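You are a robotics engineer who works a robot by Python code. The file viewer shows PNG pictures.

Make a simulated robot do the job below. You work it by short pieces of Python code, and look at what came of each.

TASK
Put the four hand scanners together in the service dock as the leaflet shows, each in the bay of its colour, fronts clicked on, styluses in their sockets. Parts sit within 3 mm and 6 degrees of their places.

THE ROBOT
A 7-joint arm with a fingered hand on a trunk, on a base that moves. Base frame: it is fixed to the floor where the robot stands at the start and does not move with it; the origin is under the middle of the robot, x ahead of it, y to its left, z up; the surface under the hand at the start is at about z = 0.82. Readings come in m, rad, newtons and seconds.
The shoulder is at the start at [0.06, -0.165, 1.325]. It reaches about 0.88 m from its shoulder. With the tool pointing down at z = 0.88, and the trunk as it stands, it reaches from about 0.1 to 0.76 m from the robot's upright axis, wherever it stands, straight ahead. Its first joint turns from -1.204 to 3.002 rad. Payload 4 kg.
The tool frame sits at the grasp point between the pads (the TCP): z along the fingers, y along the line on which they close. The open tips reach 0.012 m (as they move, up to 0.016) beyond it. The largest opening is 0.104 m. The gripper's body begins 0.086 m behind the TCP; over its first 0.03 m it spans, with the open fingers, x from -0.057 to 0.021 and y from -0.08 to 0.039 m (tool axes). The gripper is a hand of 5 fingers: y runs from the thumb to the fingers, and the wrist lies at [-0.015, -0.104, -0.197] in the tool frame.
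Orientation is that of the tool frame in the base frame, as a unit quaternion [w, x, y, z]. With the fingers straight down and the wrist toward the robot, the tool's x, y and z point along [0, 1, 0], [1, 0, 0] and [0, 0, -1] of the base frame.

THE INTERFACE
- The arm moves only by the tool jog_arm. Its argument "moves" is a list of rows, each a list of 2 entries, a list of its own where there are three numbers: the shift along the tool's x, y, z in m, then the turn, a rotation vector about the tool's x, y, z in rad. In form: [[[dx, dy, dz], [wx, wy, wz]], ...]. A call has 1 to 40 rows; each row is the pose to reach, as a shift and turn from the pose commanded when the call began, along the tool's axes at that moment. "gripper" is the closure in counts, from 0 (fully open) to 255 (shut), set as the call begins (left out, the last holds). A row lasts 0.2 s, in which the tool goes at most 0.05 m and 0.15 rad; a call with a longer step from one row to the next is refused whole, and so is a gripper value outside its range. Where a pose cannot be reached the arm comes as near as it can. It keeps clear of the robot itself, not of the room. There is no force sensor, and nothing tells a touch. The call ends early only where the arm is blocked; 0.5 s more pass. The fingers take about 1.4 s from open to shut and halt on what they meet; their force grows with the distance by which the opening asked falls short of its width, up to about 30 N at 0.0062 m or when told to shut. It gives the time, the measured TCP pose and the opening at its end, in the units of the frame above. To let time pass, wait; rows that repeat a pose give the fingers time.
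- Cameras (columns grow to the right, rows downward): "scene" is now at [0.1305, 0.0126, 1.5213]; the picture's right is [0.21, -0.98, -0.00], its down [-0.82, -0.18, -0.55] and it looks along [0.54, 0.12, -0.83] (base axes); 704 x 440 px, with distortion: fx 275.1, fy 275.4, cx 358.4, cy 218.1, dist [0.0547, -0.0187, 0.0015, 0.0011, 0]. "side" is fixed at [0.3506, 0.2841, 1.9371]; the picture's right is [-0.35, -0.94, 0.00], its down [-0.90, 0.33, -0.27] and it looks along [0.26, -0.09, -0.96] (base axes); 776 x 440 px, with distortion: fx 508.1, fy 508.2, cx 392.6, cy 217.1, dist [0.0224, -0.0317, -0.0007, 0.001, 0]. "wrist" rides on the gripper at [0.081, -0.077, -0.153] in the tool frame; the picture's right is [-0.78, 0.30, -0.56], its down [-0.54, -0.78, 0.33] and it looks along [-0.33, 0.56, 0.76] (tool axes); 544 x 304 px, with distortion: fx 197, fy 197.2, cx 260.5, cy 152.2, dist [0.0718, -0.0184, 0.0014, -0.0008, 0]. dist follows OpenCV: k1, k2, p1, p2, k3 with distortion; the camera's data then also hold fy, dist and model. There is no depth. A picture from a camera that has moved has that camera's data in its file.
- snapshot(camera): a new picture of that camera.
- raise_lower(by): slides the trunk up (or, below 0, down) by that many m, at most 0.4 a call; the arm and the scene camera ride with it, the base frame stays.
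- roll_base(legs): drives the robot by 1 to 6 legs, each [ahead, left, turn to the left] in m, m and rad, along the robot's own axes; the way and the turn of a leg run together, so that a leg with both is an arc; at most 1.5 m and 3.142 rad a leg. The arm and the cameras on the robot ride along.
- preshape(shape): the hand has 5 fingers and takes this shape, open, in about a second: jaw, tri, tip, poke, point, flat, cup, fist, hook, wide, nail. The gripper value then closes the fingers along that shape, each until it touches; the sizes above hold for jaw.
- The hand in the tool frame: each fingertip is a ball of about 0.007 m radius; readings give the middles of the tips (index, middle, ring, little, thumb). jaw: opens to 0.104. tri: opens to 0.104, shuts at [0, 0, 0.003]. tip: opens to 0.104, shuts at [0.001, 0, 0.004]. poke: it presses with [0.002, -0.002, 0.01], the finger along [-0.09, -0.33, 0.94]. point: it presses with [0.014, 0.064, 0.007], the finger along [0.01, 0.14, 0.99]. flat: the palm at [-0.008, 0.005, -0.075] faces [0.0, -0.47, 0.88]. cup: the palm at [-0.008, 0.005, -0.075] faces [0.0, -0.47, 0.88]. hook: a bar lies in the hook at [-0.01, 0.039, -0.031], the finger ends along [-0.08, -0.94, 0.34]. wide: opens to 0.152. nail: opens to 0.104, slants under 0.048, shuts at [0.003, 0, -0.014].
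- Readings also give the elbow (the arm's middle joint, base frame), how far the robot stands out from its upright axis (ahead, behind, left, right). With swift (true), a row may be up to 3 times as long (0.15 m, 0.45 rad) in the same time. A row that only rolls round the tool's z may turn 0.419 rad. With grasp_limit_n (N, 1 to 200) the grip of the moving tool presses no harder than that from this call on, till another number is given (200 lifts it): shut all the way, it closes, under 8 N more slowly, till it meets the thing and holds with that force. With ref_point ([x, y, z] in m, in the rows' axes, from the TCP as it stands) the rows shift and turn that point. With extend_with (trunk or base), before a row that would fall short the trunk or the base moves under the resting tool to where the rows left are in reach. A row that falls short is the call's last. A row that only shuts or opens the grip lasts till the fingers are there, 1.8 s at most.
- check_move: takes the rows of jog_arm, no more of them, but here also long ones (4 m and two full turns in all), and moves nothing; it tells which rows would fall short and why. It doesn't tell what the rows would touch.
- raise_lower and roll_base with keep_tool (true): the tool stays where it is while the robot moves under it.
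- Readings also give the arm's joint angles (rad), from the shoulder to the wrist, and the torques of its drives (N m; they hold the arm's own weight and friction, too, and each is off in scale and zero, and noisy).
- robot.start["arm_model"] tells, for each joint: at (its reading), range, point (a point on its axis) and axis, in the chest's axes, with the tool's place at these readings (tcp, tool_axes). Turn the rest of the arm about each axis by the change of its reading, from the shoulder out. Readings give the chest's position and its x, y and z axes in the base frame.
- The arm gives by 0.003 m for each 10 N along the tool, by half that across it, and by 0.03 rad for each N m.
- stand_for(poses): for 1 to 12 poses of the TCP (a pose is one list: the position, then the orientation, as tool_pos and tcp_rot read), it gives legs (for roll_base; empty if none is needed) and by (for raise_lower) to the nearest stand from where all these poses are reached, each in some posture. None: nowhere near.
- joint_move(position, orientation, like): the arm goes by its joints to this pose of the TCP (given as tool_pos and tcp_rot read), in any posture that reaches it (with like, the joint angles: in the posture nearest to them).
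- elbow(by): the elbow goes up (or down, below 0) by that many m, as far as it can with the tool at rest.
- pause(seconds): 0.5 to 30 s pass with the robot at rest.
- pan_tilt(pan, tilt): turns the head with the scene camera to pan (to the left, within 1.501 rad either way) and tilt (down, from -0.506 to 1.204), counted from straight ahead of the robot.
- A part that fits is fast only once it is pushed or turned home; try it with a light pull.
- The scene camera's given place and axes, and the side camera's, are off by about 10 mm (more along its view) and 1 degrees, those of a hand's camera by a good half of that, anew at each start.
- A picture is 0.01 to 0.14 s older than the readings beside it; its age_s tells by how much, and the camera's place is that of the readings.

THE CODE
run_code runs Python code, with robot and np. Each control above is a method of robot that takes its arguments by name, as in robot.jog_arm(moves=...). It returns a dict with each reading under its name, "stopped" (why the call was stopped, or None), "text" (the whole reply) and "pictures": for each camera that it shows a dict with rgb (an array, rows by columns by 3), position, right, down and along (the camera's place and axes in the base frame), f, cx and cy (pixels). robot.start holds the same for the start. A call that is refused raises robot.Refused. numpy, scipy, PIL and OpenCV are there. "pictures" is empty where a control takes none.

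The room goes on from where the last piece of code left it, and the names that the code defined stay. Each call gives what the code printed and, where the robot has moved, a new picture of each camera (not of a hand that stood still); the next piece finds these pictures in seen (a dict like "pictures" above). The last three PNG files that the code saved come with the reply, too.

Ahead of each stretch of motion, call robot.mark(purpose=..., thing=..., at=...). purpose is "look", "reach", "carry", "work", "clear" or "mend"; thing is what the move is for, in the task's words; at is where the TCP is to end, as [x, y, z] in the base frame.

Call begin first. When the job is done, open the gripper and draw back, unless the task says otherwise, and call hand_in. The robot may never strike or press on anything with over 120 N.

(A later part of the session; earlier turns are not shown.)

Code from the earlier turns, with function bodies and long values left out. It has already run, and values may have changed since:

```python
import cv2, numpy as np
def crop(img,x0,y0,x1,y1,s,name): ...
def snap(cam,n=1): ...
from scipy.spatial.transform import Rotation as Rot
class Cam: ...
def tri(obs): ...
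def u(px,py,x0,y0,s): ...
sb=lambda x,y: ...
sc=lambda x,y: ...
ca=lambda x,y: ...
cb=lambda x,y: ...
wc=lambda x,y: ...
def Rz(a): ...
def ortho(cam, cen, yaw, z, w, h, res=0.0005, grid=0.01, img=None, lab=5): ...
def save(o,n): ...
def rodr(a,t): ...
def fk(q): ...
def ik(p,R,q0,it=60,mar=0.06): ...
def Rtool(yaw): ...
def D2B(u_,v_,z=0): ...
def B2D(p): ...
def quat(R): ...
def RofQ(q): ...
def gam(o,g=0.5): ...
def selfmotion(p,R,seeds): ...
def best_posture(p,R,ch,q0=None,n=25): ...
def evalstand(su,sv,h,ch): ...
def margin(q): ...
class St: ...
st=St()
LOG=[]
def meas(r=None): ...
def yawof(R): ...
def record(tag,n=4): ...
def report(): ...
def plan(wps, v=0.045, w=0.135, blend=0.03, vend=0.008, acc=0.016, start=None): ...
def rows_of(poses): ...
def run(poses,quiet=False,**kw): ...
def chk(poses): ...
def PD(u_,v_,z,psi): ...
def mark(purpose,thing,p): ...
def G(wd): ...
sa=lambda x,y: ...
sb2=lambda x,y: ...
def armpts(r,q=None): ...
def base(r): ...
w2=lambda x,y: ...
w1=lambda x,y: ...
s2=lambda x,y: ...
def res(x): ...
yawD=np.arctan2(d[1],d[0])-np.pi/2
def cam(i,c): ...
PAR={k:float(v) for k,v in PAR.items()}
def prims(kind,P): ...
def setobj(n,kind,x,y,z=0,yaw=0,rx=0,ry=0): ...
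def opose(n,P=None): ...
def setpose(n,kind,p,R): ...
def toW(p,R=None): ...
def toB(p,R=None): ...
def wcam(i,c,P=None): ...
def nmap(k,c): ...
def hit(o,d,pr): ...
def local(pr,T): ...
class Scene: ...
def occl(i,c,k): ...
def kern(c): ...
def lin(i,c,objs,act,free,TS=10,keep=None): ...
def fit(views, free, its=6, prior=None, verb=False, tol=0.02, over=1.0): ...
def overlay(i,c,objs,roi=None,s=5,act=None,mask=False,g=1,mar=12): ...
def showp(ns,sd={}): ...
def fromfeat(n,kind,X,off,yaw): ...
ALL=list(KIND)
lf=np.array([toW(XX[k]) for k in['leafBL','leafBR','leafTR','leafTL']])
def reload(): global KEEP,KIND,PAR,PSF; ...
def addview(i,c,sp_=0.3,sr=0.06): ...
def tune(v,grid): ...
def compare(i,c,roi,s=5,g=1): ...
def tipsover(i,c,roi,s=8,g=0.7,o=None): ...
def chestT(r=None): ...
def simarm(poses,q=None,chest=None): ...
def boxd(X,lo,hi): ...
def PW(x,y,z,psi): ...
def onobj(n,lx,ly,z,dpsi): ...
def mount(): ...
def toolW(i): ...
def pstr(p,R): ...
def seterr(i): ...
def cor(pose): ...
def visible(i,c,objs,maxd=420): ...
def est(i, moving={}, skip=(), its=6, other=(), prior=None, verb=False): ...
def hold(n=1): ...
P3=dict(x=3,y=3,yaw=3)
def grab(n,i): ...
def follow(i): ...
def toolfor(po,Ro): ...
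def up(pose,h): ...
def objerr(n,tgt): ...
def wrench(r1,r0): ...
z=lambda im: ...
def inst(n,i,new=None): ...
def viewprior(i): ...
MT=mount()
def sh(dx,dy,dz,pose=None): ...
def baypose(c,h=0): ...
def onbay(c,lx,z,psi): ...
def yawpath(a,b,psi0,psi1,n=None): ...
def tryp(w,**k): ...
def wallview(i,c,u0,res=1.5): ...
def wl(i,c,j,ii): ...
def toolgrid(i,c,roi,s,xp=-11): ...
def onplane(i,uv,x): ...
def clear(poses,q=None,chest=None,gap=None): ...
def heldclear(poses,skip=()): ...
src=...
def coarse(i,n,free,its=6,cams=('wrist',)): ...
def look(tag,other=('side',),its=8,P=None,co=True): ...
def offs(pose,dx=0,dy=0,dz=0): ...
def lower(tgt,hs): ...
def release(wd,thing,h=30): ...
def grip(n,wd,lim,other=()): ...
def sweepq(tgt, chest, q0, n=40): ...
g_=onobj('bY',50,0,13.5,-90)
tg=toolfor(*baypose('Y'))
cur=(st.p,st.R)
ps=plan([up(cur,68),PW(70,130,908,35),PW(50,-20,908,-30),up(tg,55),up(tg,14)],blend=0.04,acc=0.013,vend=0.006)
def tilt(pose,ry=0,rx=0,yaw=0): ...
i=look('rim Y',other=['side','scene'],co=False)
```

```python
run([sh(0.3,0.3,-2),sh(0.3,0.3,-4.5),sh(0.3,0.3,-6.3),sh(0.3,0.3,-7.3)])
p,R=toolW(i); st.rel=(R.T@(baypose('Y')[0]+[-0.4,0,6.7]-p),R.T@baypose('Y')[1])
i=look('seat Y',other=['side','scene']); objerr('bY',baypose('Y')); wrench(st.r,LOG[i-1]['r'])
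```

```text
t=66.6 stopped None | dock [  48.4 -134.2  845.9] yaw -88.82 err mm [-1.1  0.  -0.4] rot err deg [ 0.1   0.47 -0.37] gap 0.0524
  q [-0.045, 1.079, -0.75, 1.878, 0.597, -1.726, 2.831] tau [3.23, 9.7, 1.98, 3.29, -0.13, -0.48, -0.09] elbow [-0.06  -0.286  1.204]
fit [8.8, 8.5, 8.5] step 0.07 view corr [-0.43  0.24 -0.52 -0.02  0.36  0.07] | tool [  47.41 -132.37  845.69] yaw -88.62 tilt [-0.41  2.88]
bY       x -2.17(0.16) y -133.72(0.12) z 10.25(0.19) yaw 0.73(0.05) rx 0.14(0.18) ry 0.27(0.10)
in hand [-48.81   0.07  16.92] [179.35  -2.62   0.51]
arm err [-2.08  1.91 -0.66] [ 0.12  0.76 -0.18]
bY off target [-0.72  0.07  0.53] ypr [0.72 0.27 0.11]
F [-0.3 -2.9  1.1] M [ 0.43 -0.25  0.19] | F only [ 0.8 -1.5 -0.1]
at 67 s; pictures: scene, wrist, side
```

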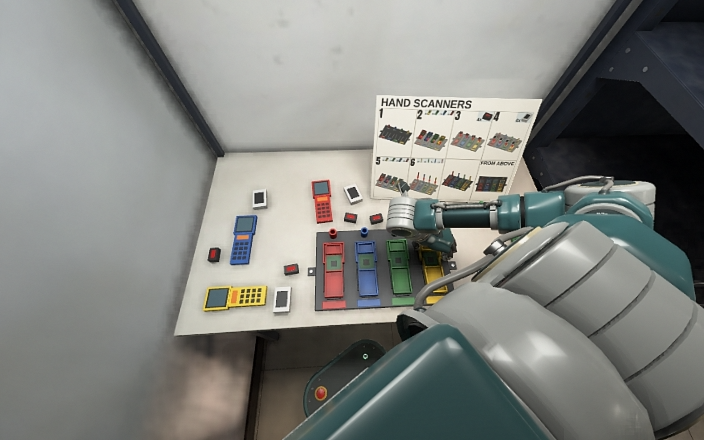

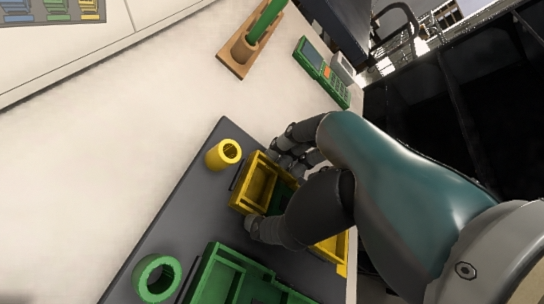

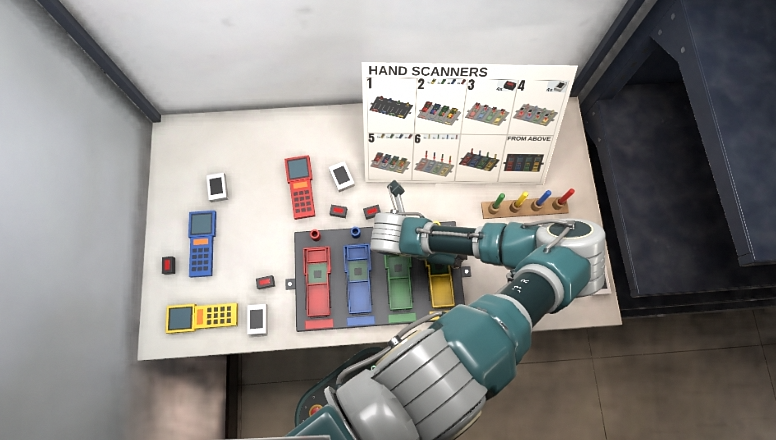

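```python
A=[];b=[]
for i,e in enumerate(LOG):
    if 'v%dwrist.0'%i not in PAR: continue
    p,R=toolW(i); pr,Rr=toW(*meas(e['r'])); A.append(np.c_[R[:2,:2],np.eye(2)]); b.append((pr-p)[:2])
    print(i,e['tag'],'yaw %.0f'%yawof(Rz(yawD)@R),'read-vis',(pr-p).round(1),'vis-cmd',(p-toW(e['cmd'][0])).round(1))
x=np.linalg.lstsq(np.vstack(A),np.concatenate(b),rcond=None)[0]; print('delta tool',x[:2].round(2),'world',x[2:].round(2),'rms',np.std(np.vstack(A)@x-np.concatenate(b)))
def objcrop(i,c,n,half=30,s=5,g=0.6):
    k=wcam(i,c); uv=k.proj(opose(n)[0]+[0,0,9]).round().astype(int); im=np.pad(gam(k.img,g),((200,200),(200,200),(0,0))); x,y=np.clip(uv+200,half,[im.shape[1]-half,im.shape[0]-half])
    return cv2.resize(im[y-half:y+half,x-half:x+half],None,fx=s,fy=s,interpolation=cv2.INTER_CUBIC)
save(np.vstack([np.hstack([objcrop(i,'wrist',n) for i,n in row]) for row in[[(1,'m3'),(1,'m4'),(3,'m1'),(7,'m1'),(7,'m2')],[(23,'m2'),(7,'m4'),(19,'m3'),(22,'m1'),(4,'a1')],[(7,'a1'),(7,'a2'),(1,'a3'),(24,'a2'),(25,'a4')]]]),'a.png')
k=wcam(25,'wrist')
def leafview(i,c,res=0.4):
    k=wcam(i,c); ex=(lf[1]-lf[0]); L=np.linalg.norm(ex); ex/=L; ey=(lf[3]-lf[0]); Hh=np.linalg.norm(ey); ey/=Hh
    a,b=np.meshgrid(np.arange(0,L,res),np.arange(Hh,0,-res)); uv=k.proj(lf[0]+a[...,None]*ex+b[...,None]*ey).astype(np.float32); return cv2.remap(k.img,uv[...,0],uv[...,1],cv2.INTER_CUBIC)
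save(leafview(0,'wrist',0.3),'b.png'); save(leafview(25,'wrist',0.3),'c.png')
```

```text
0 start yaw 17 read-vis [ 0.4 -0.4  0.4] vis-cmd [-0.4  0.4 -0.4]
1 app1 yaw 34 read-vis [-0.  -0.5 -1. ] vis-cmd [0.  0.5 1. ]
2 stand yaw 50 read-vis [0.9 0.1 0.1] vis-cmd [-0.9 -0.1 -0.1]
3 low yaw 50 read-vis [0.4 0.6 0.8] vis-cmd [-0.4 -0.6 -0.8]
4 hover bB yaw 91 read-vis [-0.2  0.1 -0.6] vis-cmd [ 0.6 -0.6 -2. ]
5 at bB yaw 90 read-vis [ 0.6 -0.7 -0.4] vis-cmd [-1.4 -0.4 -0.9]
6 grip bB yaw 90 read-vis [ 0.4 -1.5 -0.3] vis-cmd [-1.2  0.1 -1.2]
7 over bay B yaw 91 read-vis [-0.5 -0.2  0.3] vis-cmd [-0.8  0.2 -0.9]
8 rim B yaw 90 read-vis [-0.8 -0.2 -0.4] vis-cmd [ 0.   0.  -0.8]
9 seat B yaw 91 read-vis [ 0.6 -0.4  0.7] vis-cmd [ 0.7 -0.1  3.2]
10 seat B2 yaw 91 read-vis [-0.4 -1.   0.5] vis-cmd [ 0.4 -0.4  0.1]
11 hover bG yaw -4 read-vis [ 2.6  0.1 -0. ] vis-cmd [-2.5 -0.1 -1.1]
12 at bG yaw -4 read-vis [ 0.9 -0.2 -0.1] vis-cmd [-2.4 -0.3 -0.6]
13 grip bG yaw -4 read-vis [ 1.2 -0.3 -0.3] vis-cmd [-2.5 -0.3 -0.3]
14 over bay G yaw 92 read-vis [0.5 0.8 0.5] vis-cmd [-0.9 -0.5  0.5]
15 seat G yaw 91 read-vis [-1.3 -1.   0.4] vis-cmd [-0.2 -0.6  0.7]
16 hover bR yaw 96 read-vis [-1.6  0.8  0.2] vis-cmd [-0.9  0.3 -0.5]
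17 grip bR yaw 96 read-vis [-1.1  0.4 -0.2] vis-cmd [-0.4 -0.7  1. ]
18 over bay R yaw 91 read-vis [ 0.4 -0.3  0.4] vis-cmd [ 0.3  0.9 -1.1]
19 seat R yaw 90 read-vis [-0.9  0.5  0.4] vis-cmd [-0.1 -0.4 -0.7]
20 high yaw 90 read-vis [-1.1 -0.3  1.7] vis-cmd [ 1.1  0.3 -1.7]
21 hover bY yaw 93 read-vis [0.  1.  0.2] vis-cmd [ 1.6  0.4 -0.9]
22 grip bY yaw 93 read-vis [ 0.4 -0.2 -0.1] vis-cmd [1.4 0.4 0.1]
23 over bay Y yaw -89 read-vis [ 1.5 -1.  -0.9] vis-cmd [-1.6  1.5 -0.4]
24 rim Y yaw -89 read-vis [ 1.8 -1.6 -0.3] vis-cmd [-2.1  1.5 -1.3]
25 seat Y yaw -89 read-vis [ 1.  -1.9  0.2] vis-cmd [-2.1  1.9 -0.7]
delta tool [0.77 0.72] world [ 0.51 -0.87] rms 0.6354974210516648
at 67 s; pictures: a.png, b.png, c.png
```

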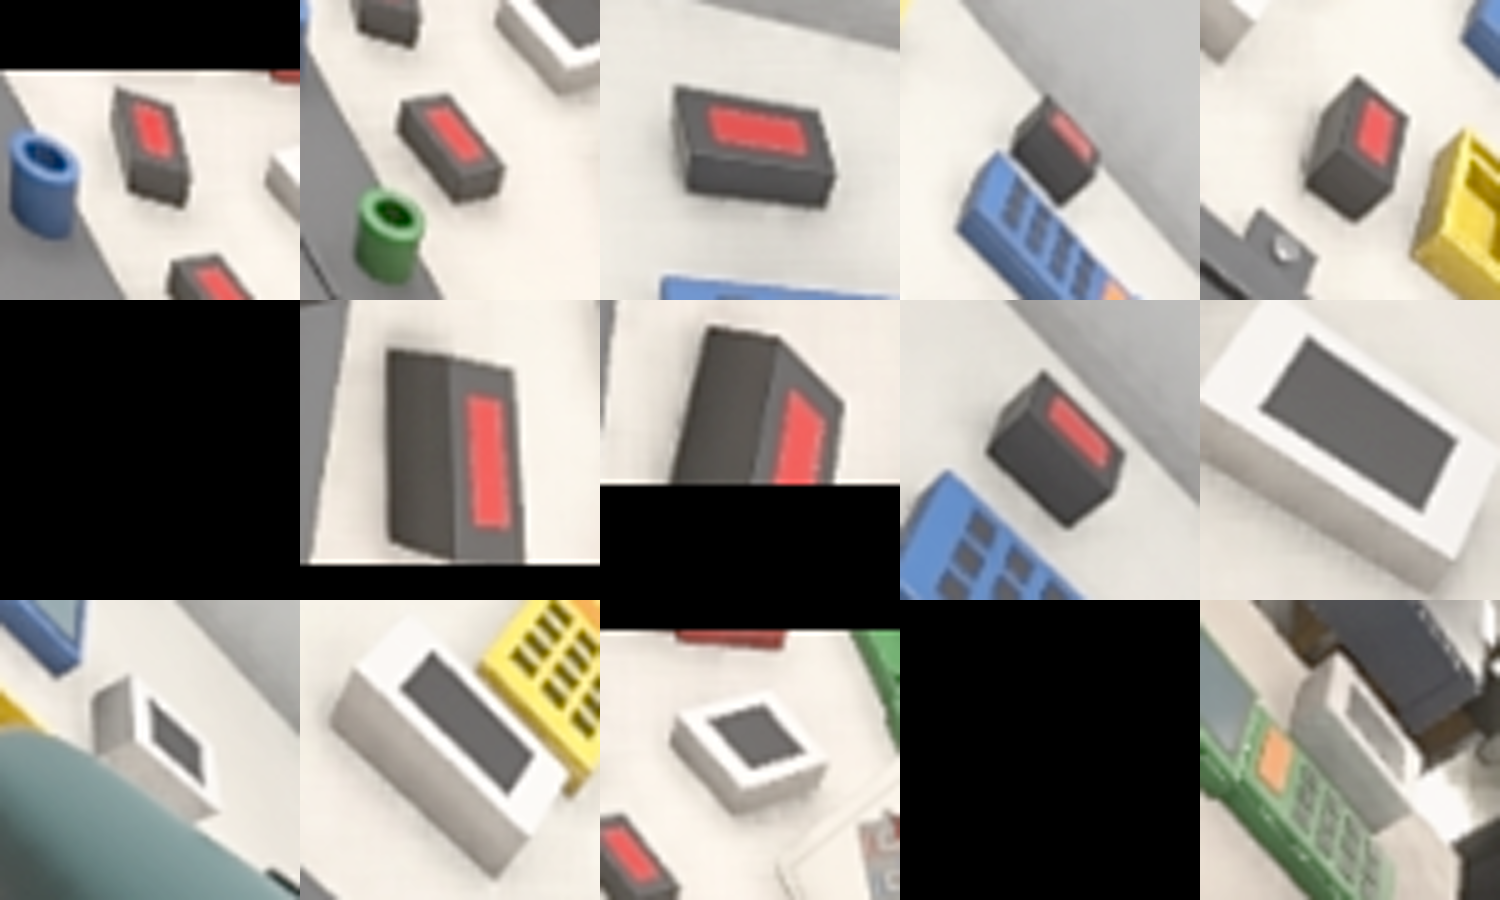

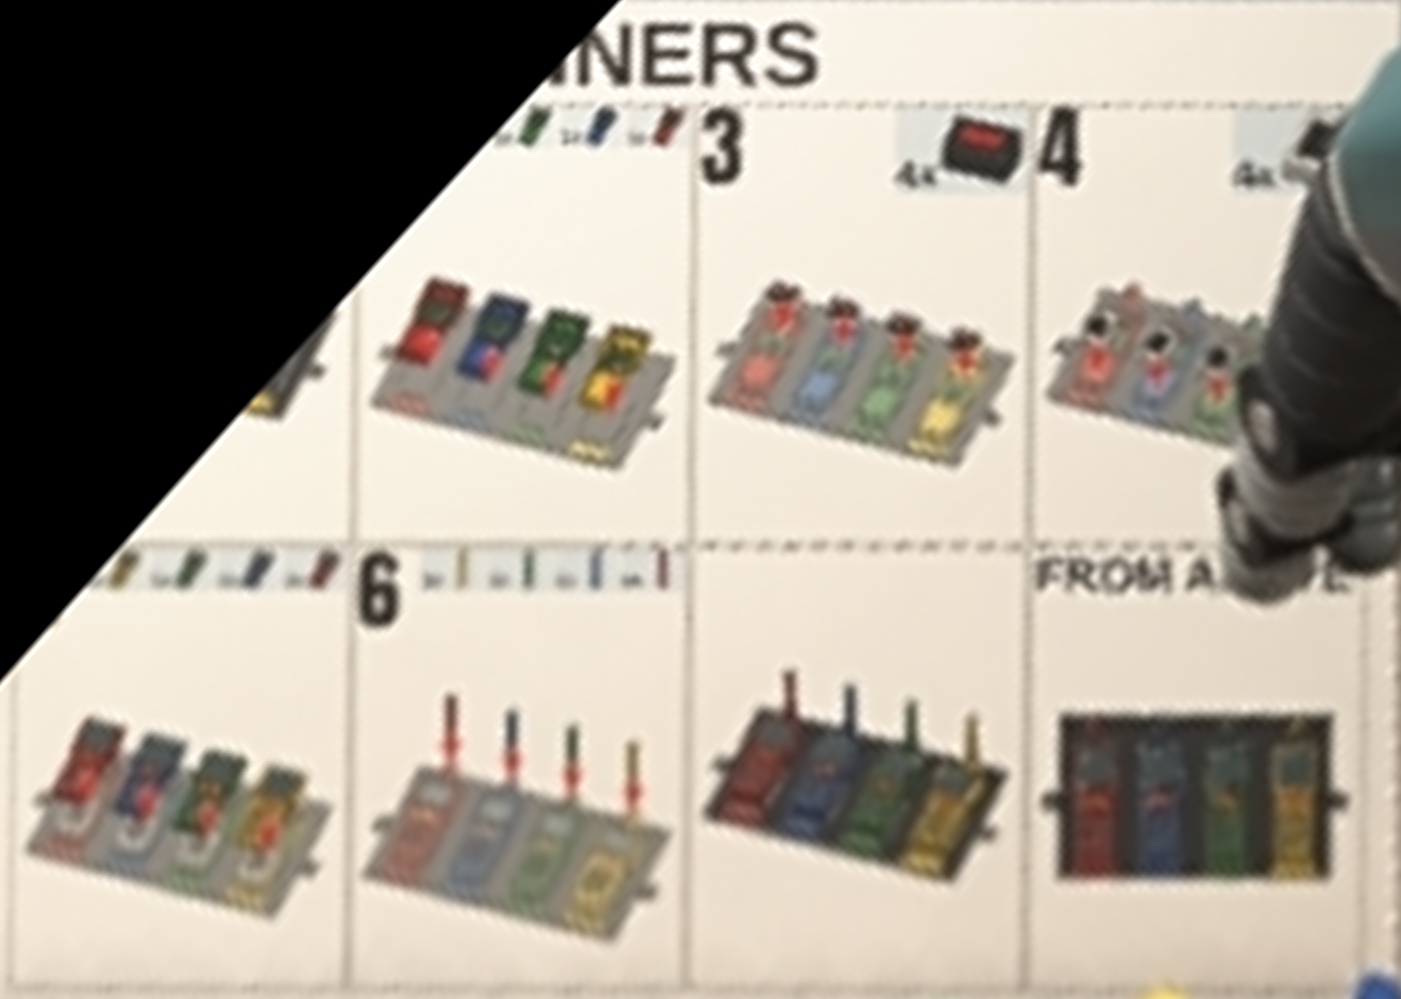

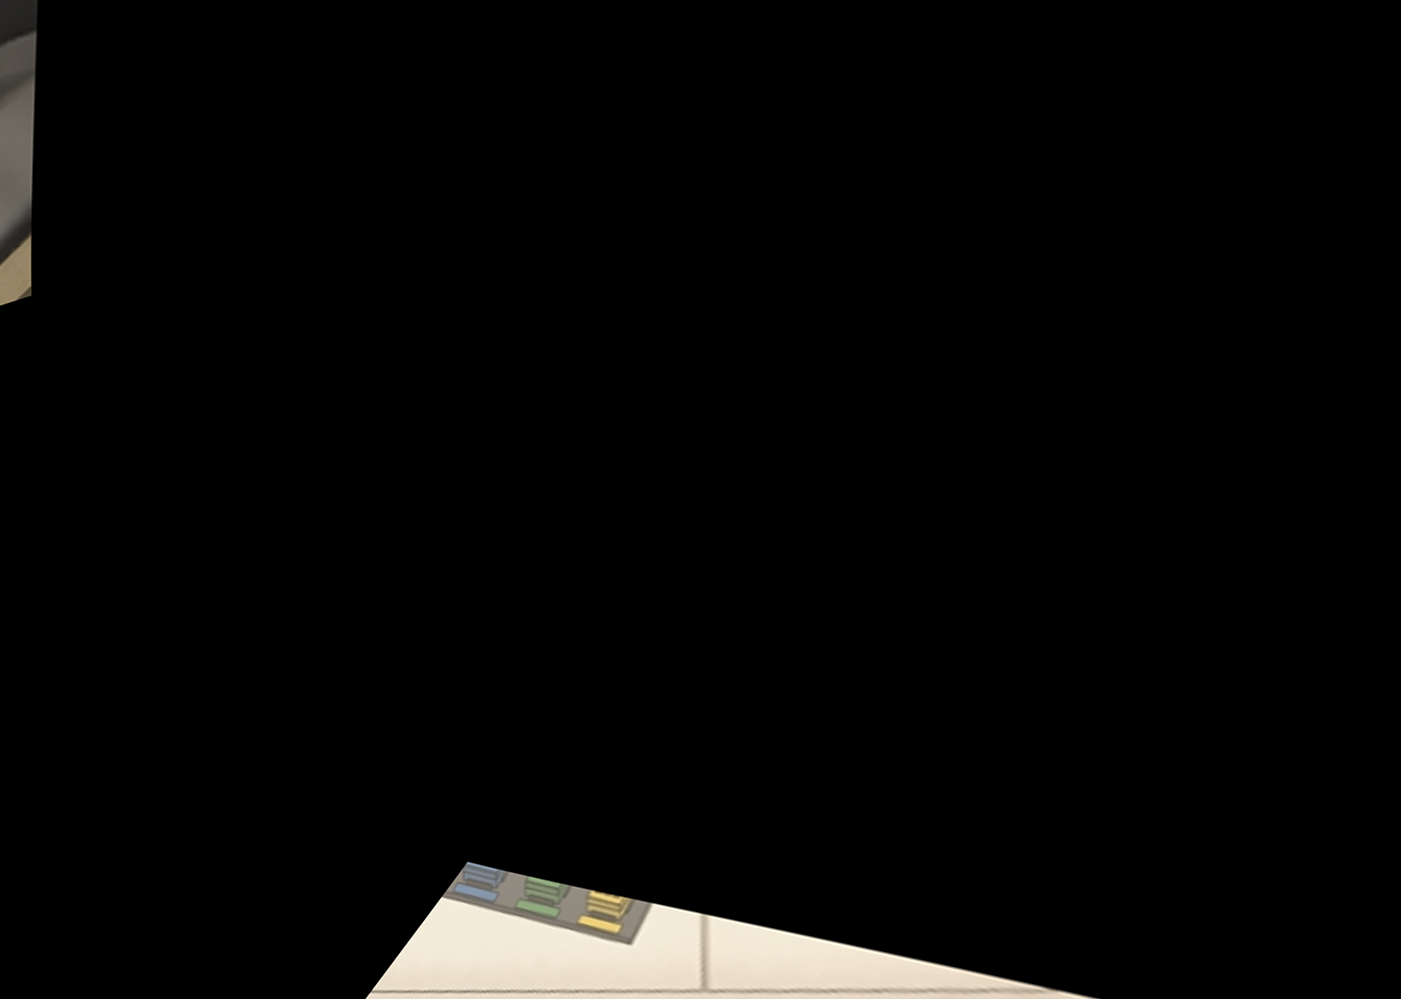

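```python
MT=(MT[0]-[0.77,0.72,0],MT[1]); FF=Rz(yawD)@np.array([-0.8,0.6,-0.5])/1000
def ff(pose): return (pose[0]-FF,pose[1])
def modgrasp(n,psi,h=18.6,xo=2.5):
    p,R=opose(n); Rt=Rtool(np.radians(psi)); q=p+Rt@[xo,0,0]; return PW(q[0],q[1],PAR['zt']+h,psi)
g_=modgrasp('m4',PAR['m4.yaw']); cur=(st.p,st.R)
ps=tryp([up(cur,58),PW(85,-80,905,-25),PW(125,-25,905,45),ff(up(g_,55)),ff(up(g_,24))],blend=0.03)
release(0.066,'yellow back',58); mark('reach','scan module',g_[0])
run(ps[:6],quiet=True) if False else None
```

```text
sim ok True q_end [ 0.67  1.23 -1.41  1.46  2.23 -0.64 -1.62] margin 0.15 maxstep 0.73 elbow [  17. -264. 1275.] {'leaflet': (67, 'thumb')}
30 would fall short: row 27, 28, 29, 30, 31 (row 27: joint 7 at its end (1 is at the shoulder); short by 0.001 m and 0.716 rad; another posture of the arm reaches the last pose; with extend_with the robot looks for a place from which the rows are in reach)
at 68 s; pictures: scene, wrist, side
```

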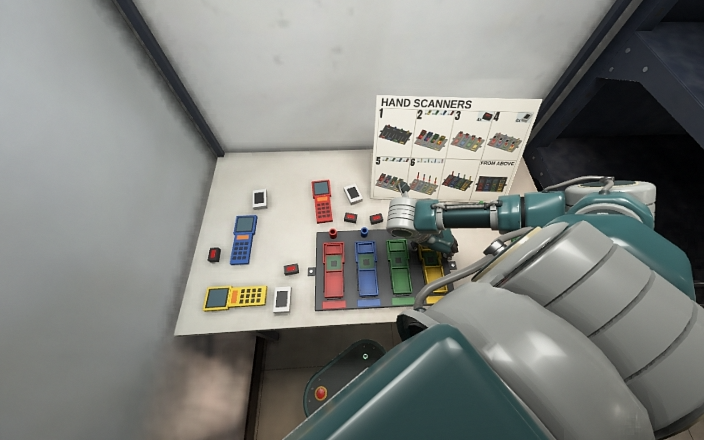

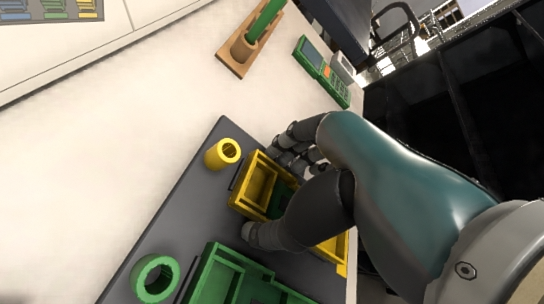

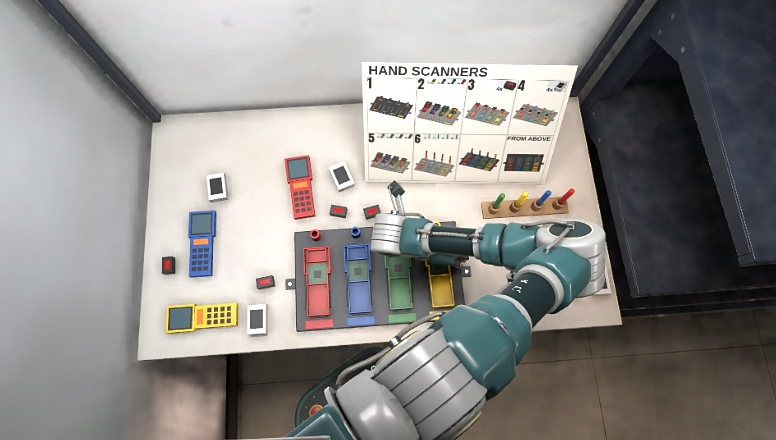

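```python
ps=tryp([up(cur,62),PW(85,-80,945,-25),PW(125,-25,970,45),ff(up(g_,130))],blend=0.03)
q=simarm(ps)[-1][0]; pc,Rc=chestT(); ch=(pc+[0,0,-0.1],Rc); s0=up(ps[-1],-100)
d_=onbay('Y',54.5,35,90); p2=plan([g_],start=s0)+plan([up(g_,50),up(d_,40),d_],start=g_); clear(p2,q=q,chest=ch)
tasks2={'m1':(59,463,91.6),'a1':(236,360,96.6),'a1_':(236,360,6.6),'fR':(253,171,95.5),'fG':(27,-411,90),'a4':(-42,-483,0),'batY':(-42,-134,90),'batR':(-42,135,90),'fY':(-59,415,180),'fY0':(-59,437,0)}
for k,(a,b,c) in tasks2.items():
    t_=PW(a,b,838,c); s_,q=best_posture(Rc.T@(t_[0]-ch[0]),Rc.T@t_[1],ch[0][2],n=12); print(k,round(s_,2),None if q is None else q.round(2))
```

```text
sim ok True q_end [-1.11  2.45 -0.24  1.72  0.92  0.69  0.35] margin 0.05 maxstep 0.48 elbow [  98. -102. 1476.] {}
29 would fall short: row 27, 28, 29, 30 (row 27: the arm would meet the robot's body; short by 0.002 m and 2.897 rad; another posture of the arm reaches the last pose; with extend_with the robot looks for a place from which the rows are in reach)

sim ok False q_end [-0.43  1.91 -0.83  1.91  0.47  0.47  0.39] margin 0.00 maxstep 0.44 elbow [  -2. -290. 1362.] {'leaflet': (58, 'thumb'), 'styl': (77, 'wrist')}
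m1 0.67 [ 1.22  0.27 -1.78  1.26  1.27 -0.55  0.08]
a1 0.58 [ 1.18  0.41 -1.61  0.83  2.01 -0.75 -1.01]
a1_ 0.7 [ 1.28  0.32 -1.87  1.17  0.73 -1.09  1.71]
fR 0.74 [ 1.06  0.89 -1.5   1.2   2.02 -0.77 -1.14]
fG 0.78 [ 0.11  1.66 -1.77  1.04  0.42  1.23  0.26]
a4 0.13 [ 1.49  2.43 -2.44  1.45 -0.05  0.34  1.42]
batY 0.42 [-0.62  1.91 -0.91  2.09  1.07  0.49 -0.34]
batR 0.26 [-0.14  0.98 -0.57  2.26  0.78 -0.85 -0.19]
fY 0.45 [ 1.08  0.05 -1.52  1.02  1.79 -1.38 -1.71]
fY0 0.29 [ 1.15 -0.11 -1.88  1.41  0.68 -1.68  2.26]
at 68 s; pictures: scene, wrist, side
```

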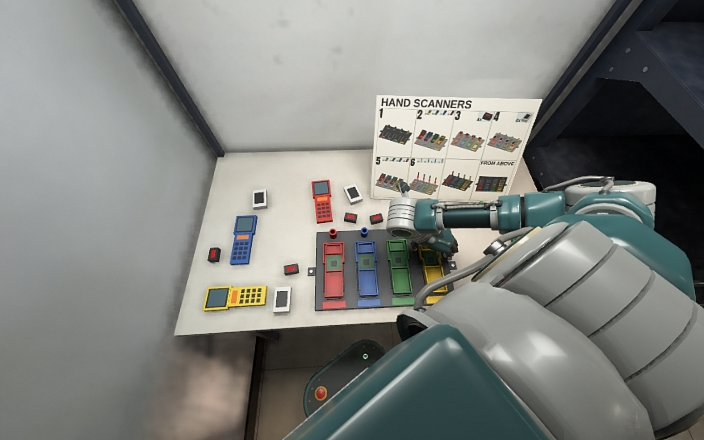

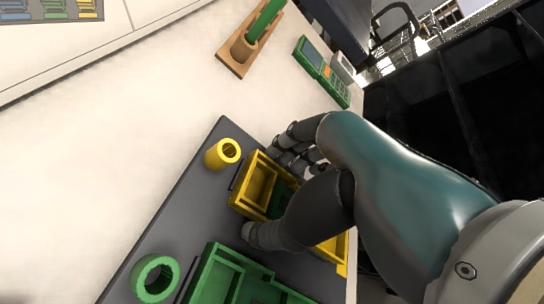

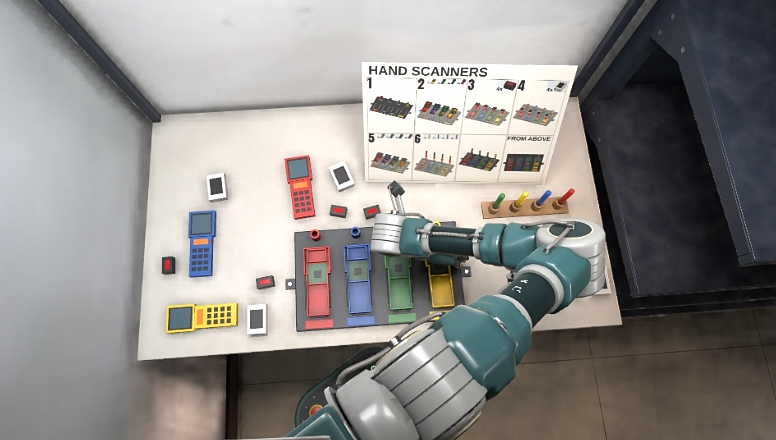

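```python
for n in('m3','m2'):
    g_=modgrasp(n,PAR[n+'.yaw']); print(n,pstr(*toW(*g_)))
    for via in([PW(50,-20,915,-30),PW(90,70,940,25)],[PW(50,-10,910,-35),PW(70,130,935,30)]):
        ps=tryp([up(cur,58)]+via+[ff(up(g_,124))],blend=0.04)
        q=simarm(ps)[-1][0]; s0=up(ps[-1],-100)
        d_=onbay('Y',54.5,35,90); p2=plan([g_],start=s0)+plan([up(g_,50),up(d_,40),d_],start=g_); clear(p2,q=q,chest=ch)
```

```text
m3 [154.57  83.83 839.6 ] yaw 75.45 tilt [0. 0.]
sim ok True q_end [ 0.78  1.32 -1.34  1.87  1.4  -0.49 -0.28] margin 0.15 maxstep 0.34 elbow [  16. -277. 1307.] {}
25 every row is in reach

sim ok True q_end [ 0.85  1.8  -1.8   1.91  2.61 -0.48 -1.91] margin 0.25 maxstep 0.34 elbow [ -83. -353. 1312.] {'leaflet': (79, 'thumb'), 'styl': (77, 'wrist')}
sim ok True q_end [ 0.88  1.33 -1.46  1.87  1.41 -0.46 -0.27] margin 0.15 maxstep 0.38 elbow [  20. -275. 1314.] {}
25 every row is in reach

sim ok True q_end [ 0.95  1.81 -1.88  1.91  2.55 -0.5  -1.87] margin 0.31 maxstep 0.32 elbow [ -88. -355. 1308.] {'leaflet': (79, 'thumb'), 'styl': (77, 'wrist')}
m2 [  2.02 250.18 839.6 ] yaw 97.47 tilt [0. 0.]
sim ok True q_end [ 0.88  0.9  -1.45  2.02  0.97 -0.73  0.03] margin 0.15 maxstep 0.16 elbow [  62. -163. 1233.] {}
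28 would fall short: row 26 (row 26: joint 6, 7 at its end (1 is at the shoulder); short by 0.012 m and 3.7 rad; another posture of the arm reaches the last pose; with extend_with the robot looks for a place from which the rows are in reach)

sim ok True q_end [ 0.97  1.81 -1.9   1.91  2.54 -0.5  -1.85] margin 0.29 maxstep 0.34 elbow [ -90. -356. 1307.] {'styl': (77, 'wrist')}
sim ok True q_end [ 0.95  0.9  -1.54  2.02  0.97 -0.69  0.08] margin 0.15 maxstep 0.17 elbow [  70. -159. 1245.] {}
28 would fall short: row 26 (row 26: joint 6, 7 at its end (1 is at the shoulder); short by 0.009 m and 3.7 rad; another posture of the arm reaches the last pose; with extend_with the robot looks for a place from which the rows are in reach)

sim ok True q_end [ 1.07  1.82 -1.97  1.91  2.49 -0.51 -1.81] margin 0.29 maxstep 0.33 elbow [ -95. -359. 1301.] {'styl': (77, 'wrist')}
at 68 s; pictures: scene, wrist, side
```

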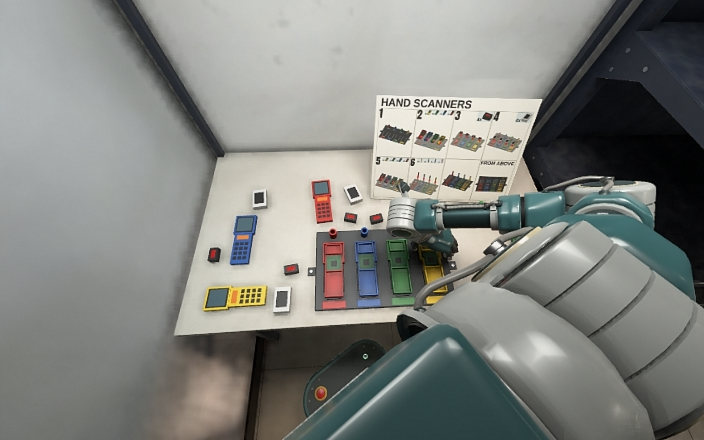

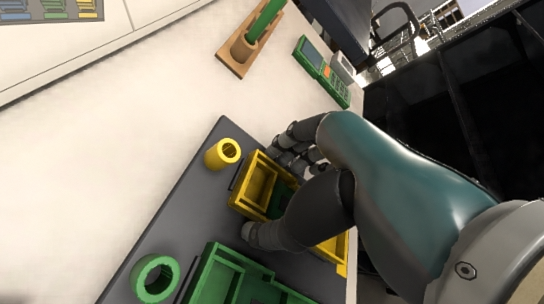

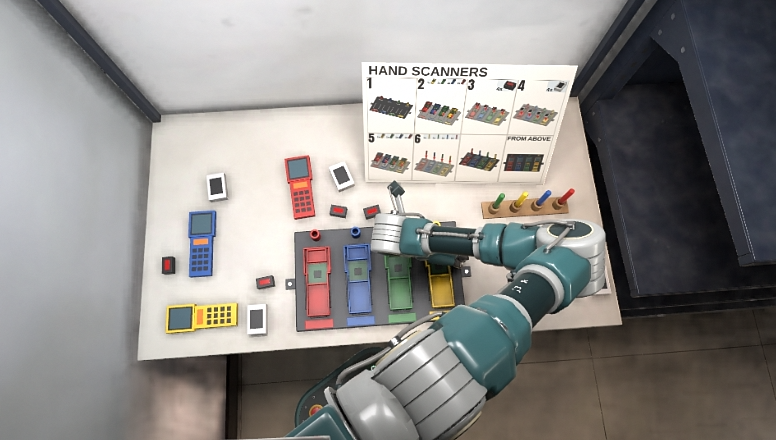

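```python
def rows_of(poses):
    out=[];prev=np.zeros(3)
    for p,R in poses:
        w=Rot.from_matrix(st.R.T@R).as_rotvec(); a=np.linalg.norm(w)
        if a>1e-6:
            w2=w*(a-2*np.pi)/a
            if np.linalg.norm(w2-prev)<np.linalg.norm(w-prev): w=w2
        prev=w; out.append([[float(x) for x in st.R.T@(p-st.p)],[float(x) for x in w]])
    return out
def trunk(dz):
    r=robot.raise_lower(by=dz); st.r=r; st.p=st.p+[0,0,dz]; print(r['stopped'],r['chest position']); report()
g_=modgrasp('m3',PAR['m3.yaw'])
ps=tryp([up(cur,58),PW(50,-10,910,-35),PW(85,105,938,30),ff(up(g_,138))],blend=0.04)
run(ps); i=record('high m3'); PAR['bY.z']=10.0; est(i,{'bY':P3,'bG':P3,'bB':P3,'bR':P3},other=['side','scene'])
trunk(-0.11); i=record('hover m3'); est(i,{'m3':P3,'m4':P3}); seterr(i); print(Rz(-yawD)@st.ep*1000)
```

```text
sim ok True q_end [ 0.85  1.34 -1.38  1.89  1.41 -0.5  -0.27] margin 0.15 maxstep 0.35 elbow [  16. -280. 1316.] {}
25 every row is in reach

t=73.1 stopped None | dock [156.8  82.2 976.5] yaw 75.14 err mm [ 1.5 -1.  -1.6] rot err deg [ 0.1   0.58 -0.32] gap 0.0682
  q [0.803, 1.344, -1.339, 1.904, 1.391, -0.51, -0.246] tau [7.79, 7.86, 4.85, 1.83, -0.02, 0.69, -0.04] elbow [ 0.016 -0.281  1.314]
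fit [7.2, 8.1, 7.4] step 0.19 view corr [-1.13  1.06  0.1  -0.13  0.13 -0.03] | tool [155.59  83.89 976.43] yaw 75.13 tilt [0.07 0.61]
bY       x -2.22(0.07) y -133.45(0.07) z 10.00 yaw 0.84(0.10) rx 0.00 ry 0.00
bG       x -1.12(0.05) y -43.39(0.04) z 9.92 yaw -0.50(0.04) rx 0.00 ry 0.00
bB       x -2.58(0.03) y 45.61(0.02) z 9.81 yaw 0.16(0.03) rx 0.00 ry 0.00
bR       x -2.15(0.03) y 135.04(0.02) z 10.00 yaw -0.09(0.02) rx 0.00 ry 0.00
None [0.2173, 0.3913, 1.2691]
t=75.1 stopped None | dock [156.1  83.5 866.1] yaw 74.99 err mm [ 0.8  0.2 -2. ] rot err deg [ 0.22  0.46 -0.46] gap 0.0682
  q [0.841, 1.342, -1.384, 1.901, 1.395, -0.497, -0.244] tau [7.46, 6.98, 4.66, 1.92, -0.15, 0.75, 0.02] elbow [ 0.016 -0.278  1.208]
fit [7.2] step 0.02 view corr [-0.69  0.67 -0.59  0.16 -0.06 -0.05] | tool [155.57  83.98 866.63] yaw 75.03 tilt [0.19 0.58]
m3       x 156.84(0.10) y 83.43(0.16) z 0.00 yaw 76.53(0.46) rx 0.00 ry 0.00
m4       x 149.89(0.07) y 6.04(0.16) z 0.00 yaw 102.17(0.35) rx 0.00 ry 0.00
[ 0.19669654  0.74591767 -1.47492247]
at 75 s; pictures: scene, wrist, side
```

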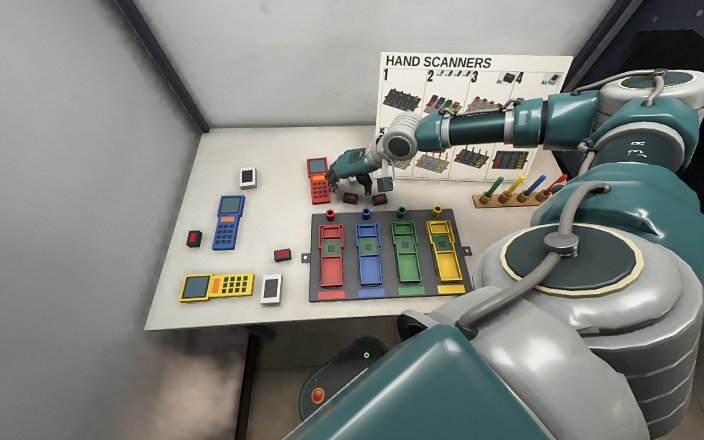

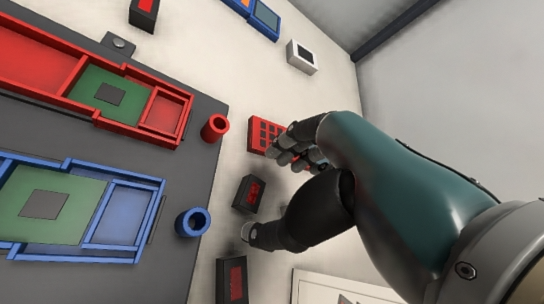

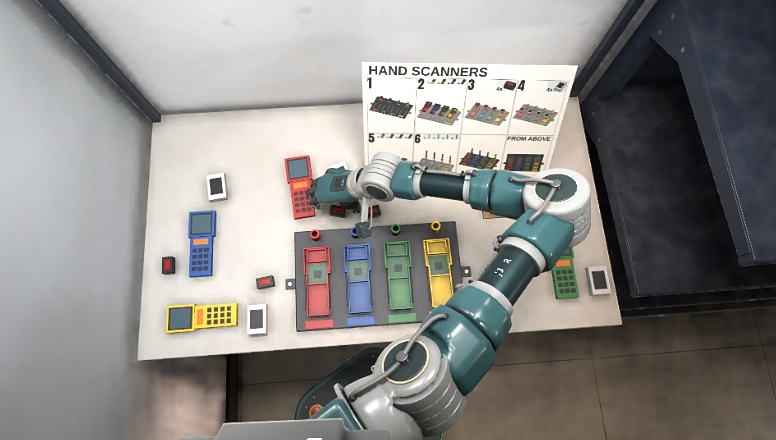

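```python
src=src.replace("segs+=[(T(t),T(mid),8.5,12),(T(mid),T(kn),12,13 if j<4 else 21)]","segs+=[(T(t),T(mid),7.3,10.5),(T(mid),T(kn),11,13)] if j<4 else [(T(t),T(mid+[0,-3,0]),8.3,10.5),(T(mid+[0,-2,-8]),T(kn),14,21)]"); reload()
g_=modgrasp('m3',76.0); mark('reach','scan module',g_[0])
run(plan([cor(g_)],vend=0.004,acc=0.005),gripper=G(0.047)); print(st.r['fingertips']); i=record('at m3'); est(i,{'m3':P3}); print('target',pstr(*toW(*g_)))
save(tipsover(i,'wrist',(200,110,340,270),s=8,o=overlay(i,'wrist',ALL,roi=(200,110,340,270),s=8,g=0.6,mask=True)),'a.png')
```

```text
t=76.4 stopped None | dock [154.1  84.4 840.2] yaw 76.19 err mm [-0.1  1.1 -0.9] rot err deg [ 0.08  0.23 -0.23] gap 0.0466
  q [0.798, 1.306, -1.403, 1.855, 1.365, -0.442, -0.271] tau [7.69, 8.09, 4.71, 2.43, -0.13, 0.78, 0.01] elbow [ 0.019 -0.271  1.197]
[[0.0062, 0.0294, 0.0036], [-0.0111, 0.03, 0.0033], [-0.0276, 0.0304, 0.0005], [-0.0421, 0.0331, -0.0115], [-0.0002, -0.0307, 0.0031]]
fit [7.2] step 0.03 view corr [-0.01 -0.11  0.99  0.03 -0.1   0.01] | tool [153.64  83.94 839.42] yaw 76.07 tilt [ 0.13 -0.28]
m3       x 156.80(0.13) y 83.22(0.20) z 0.00 yaw 76.52(0.74) rx 0.00 ry 0.00
target [154.41  84.03 839.6 ] yaw 76.00 tilt [0. 0.]
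at 76 s; pictures: scene, wrist, side, a.png
```

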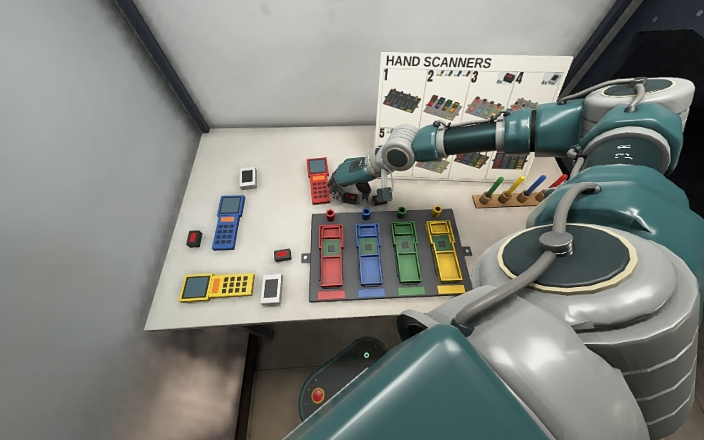

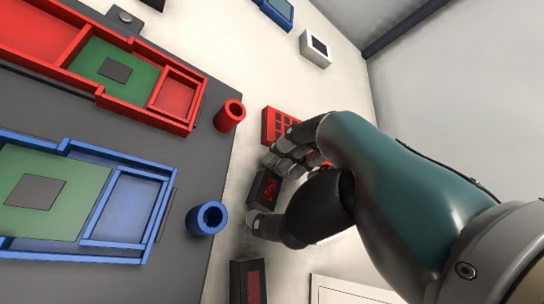

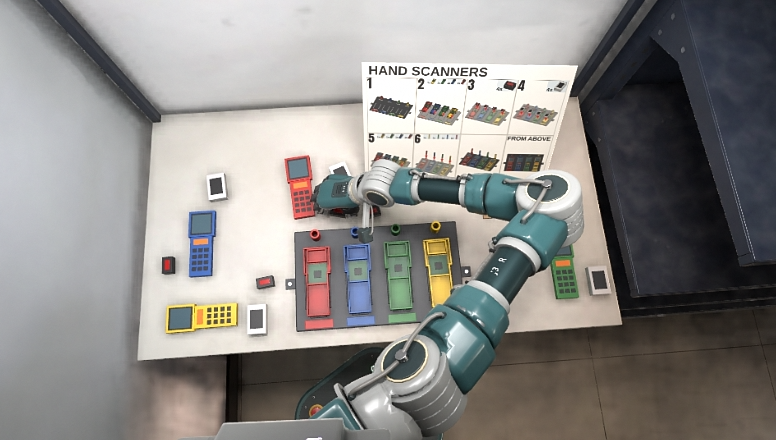

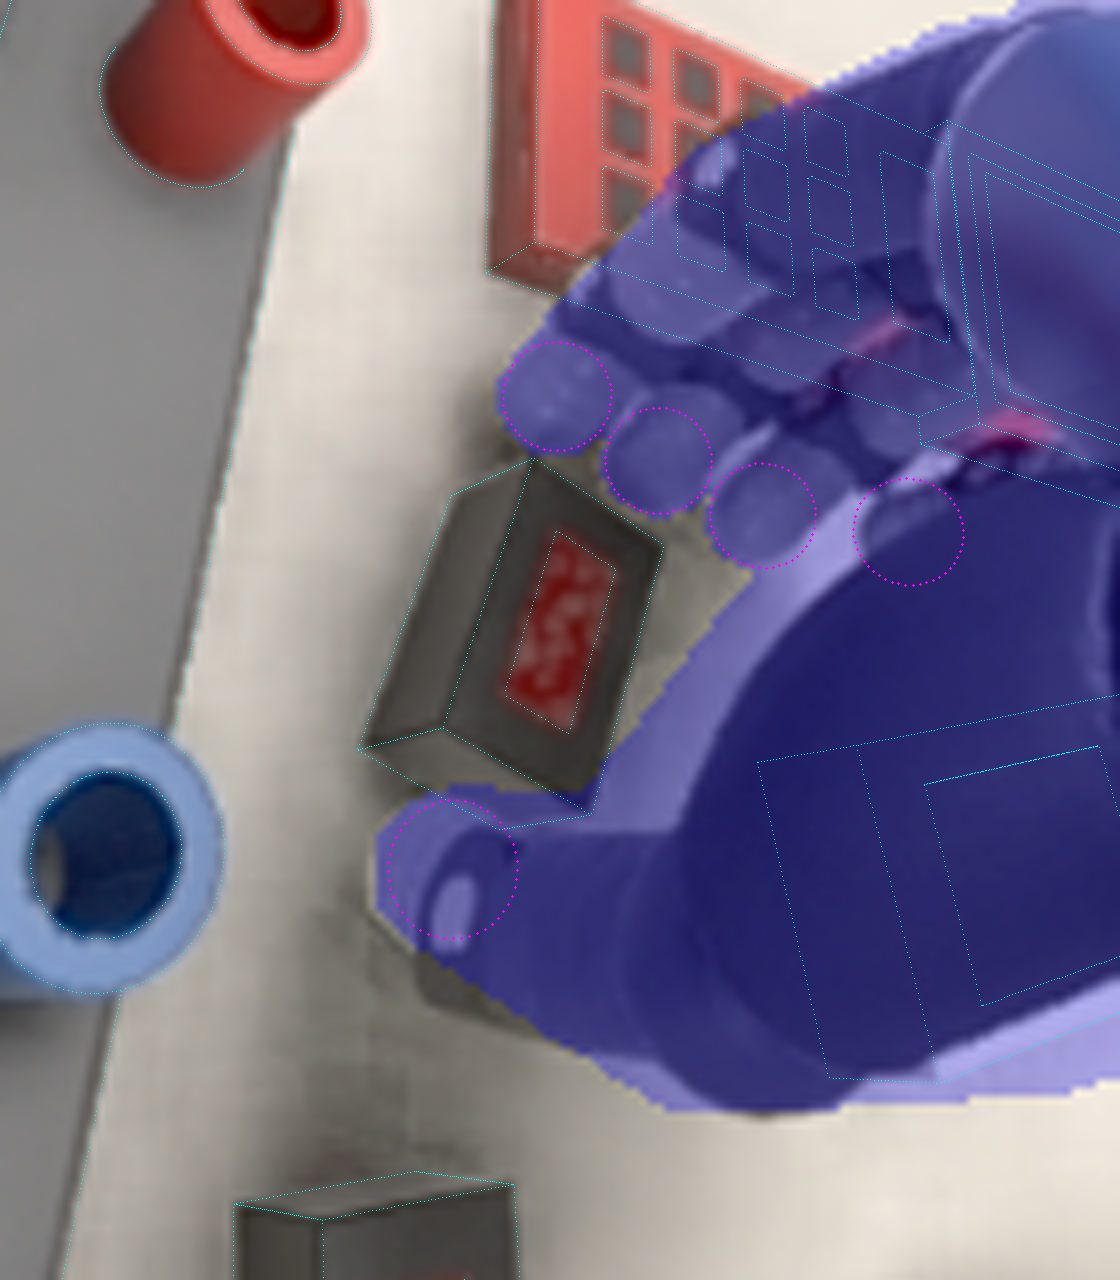

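```python
i=grip('m3',0.029,10,other=['scene'])
save(tipsover(i,'wrist',(200,110,340,270),s=8,o=overlay(i,'wrist',ALL,roi=(200,110,340,270),s=8,g=0.6)),'a.png')
save(tipsover(i,'scene',(315,160,395,220),s=14,o=overlay(i,'scene',ALL,roi=(315,160,395,220),s=14,g=0.6)),'b.png')
```

```text
t=77.5 stopped None | dock [154.2  84.3 840.3] yaw 76.19 err mm [ 0.   1.  -0.8] rot err deg [ 0.08  0.23 -0.23] gap 0.0347
  q [0.798, 1.306, -1.403, 1.855, 1.365, -0.442, -0.271] tau [7.61, 7.45, 4.52, 1.86, -0.09, 0.83, -0.03] elbow [ 0.019 -0.271  1.197]
[[0.006, 0.0239, 0.004], [-0.0109, 0.0238, 0.0039], [-0.0284, 0.0194, 0.0003], [-0.0415, 0.0223, -0.0122], [-0.0001, -0.0223, 0.0024]]
fit [7.3] step 0.07 view corr [-0.05 -0.11  1.02  0.02 -0.11  0.01] | tool [153.8   83.82 839.58] yaw 76.06 tilt [ 0.12 -0.31]
m3       x 157.03(0.16) y 84.15(0.30) z 0.00 yaw 74.52(0.76) rx 0.00 ry 0.00
fit [7.2, 7.7] step 0.07 view corr [-0.06 -0.13  1.03  0.03 -0.11  0.01] | tool [153.8   83.81 839.59] yaw 76.06 tilt [ 0.12 -0.31]
m3       x 156.93(0.32) y 84.12(0.30) z 0.54(0.42) yaw 74.65(0.60) rx -0.42(0.58) ry -0.09(0.48)
in hand [-2.88  1.   18.06] [88.59  0.11 -0.16]
at 77 s; pictures: scene, wrist, side, a.png, b.png
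```

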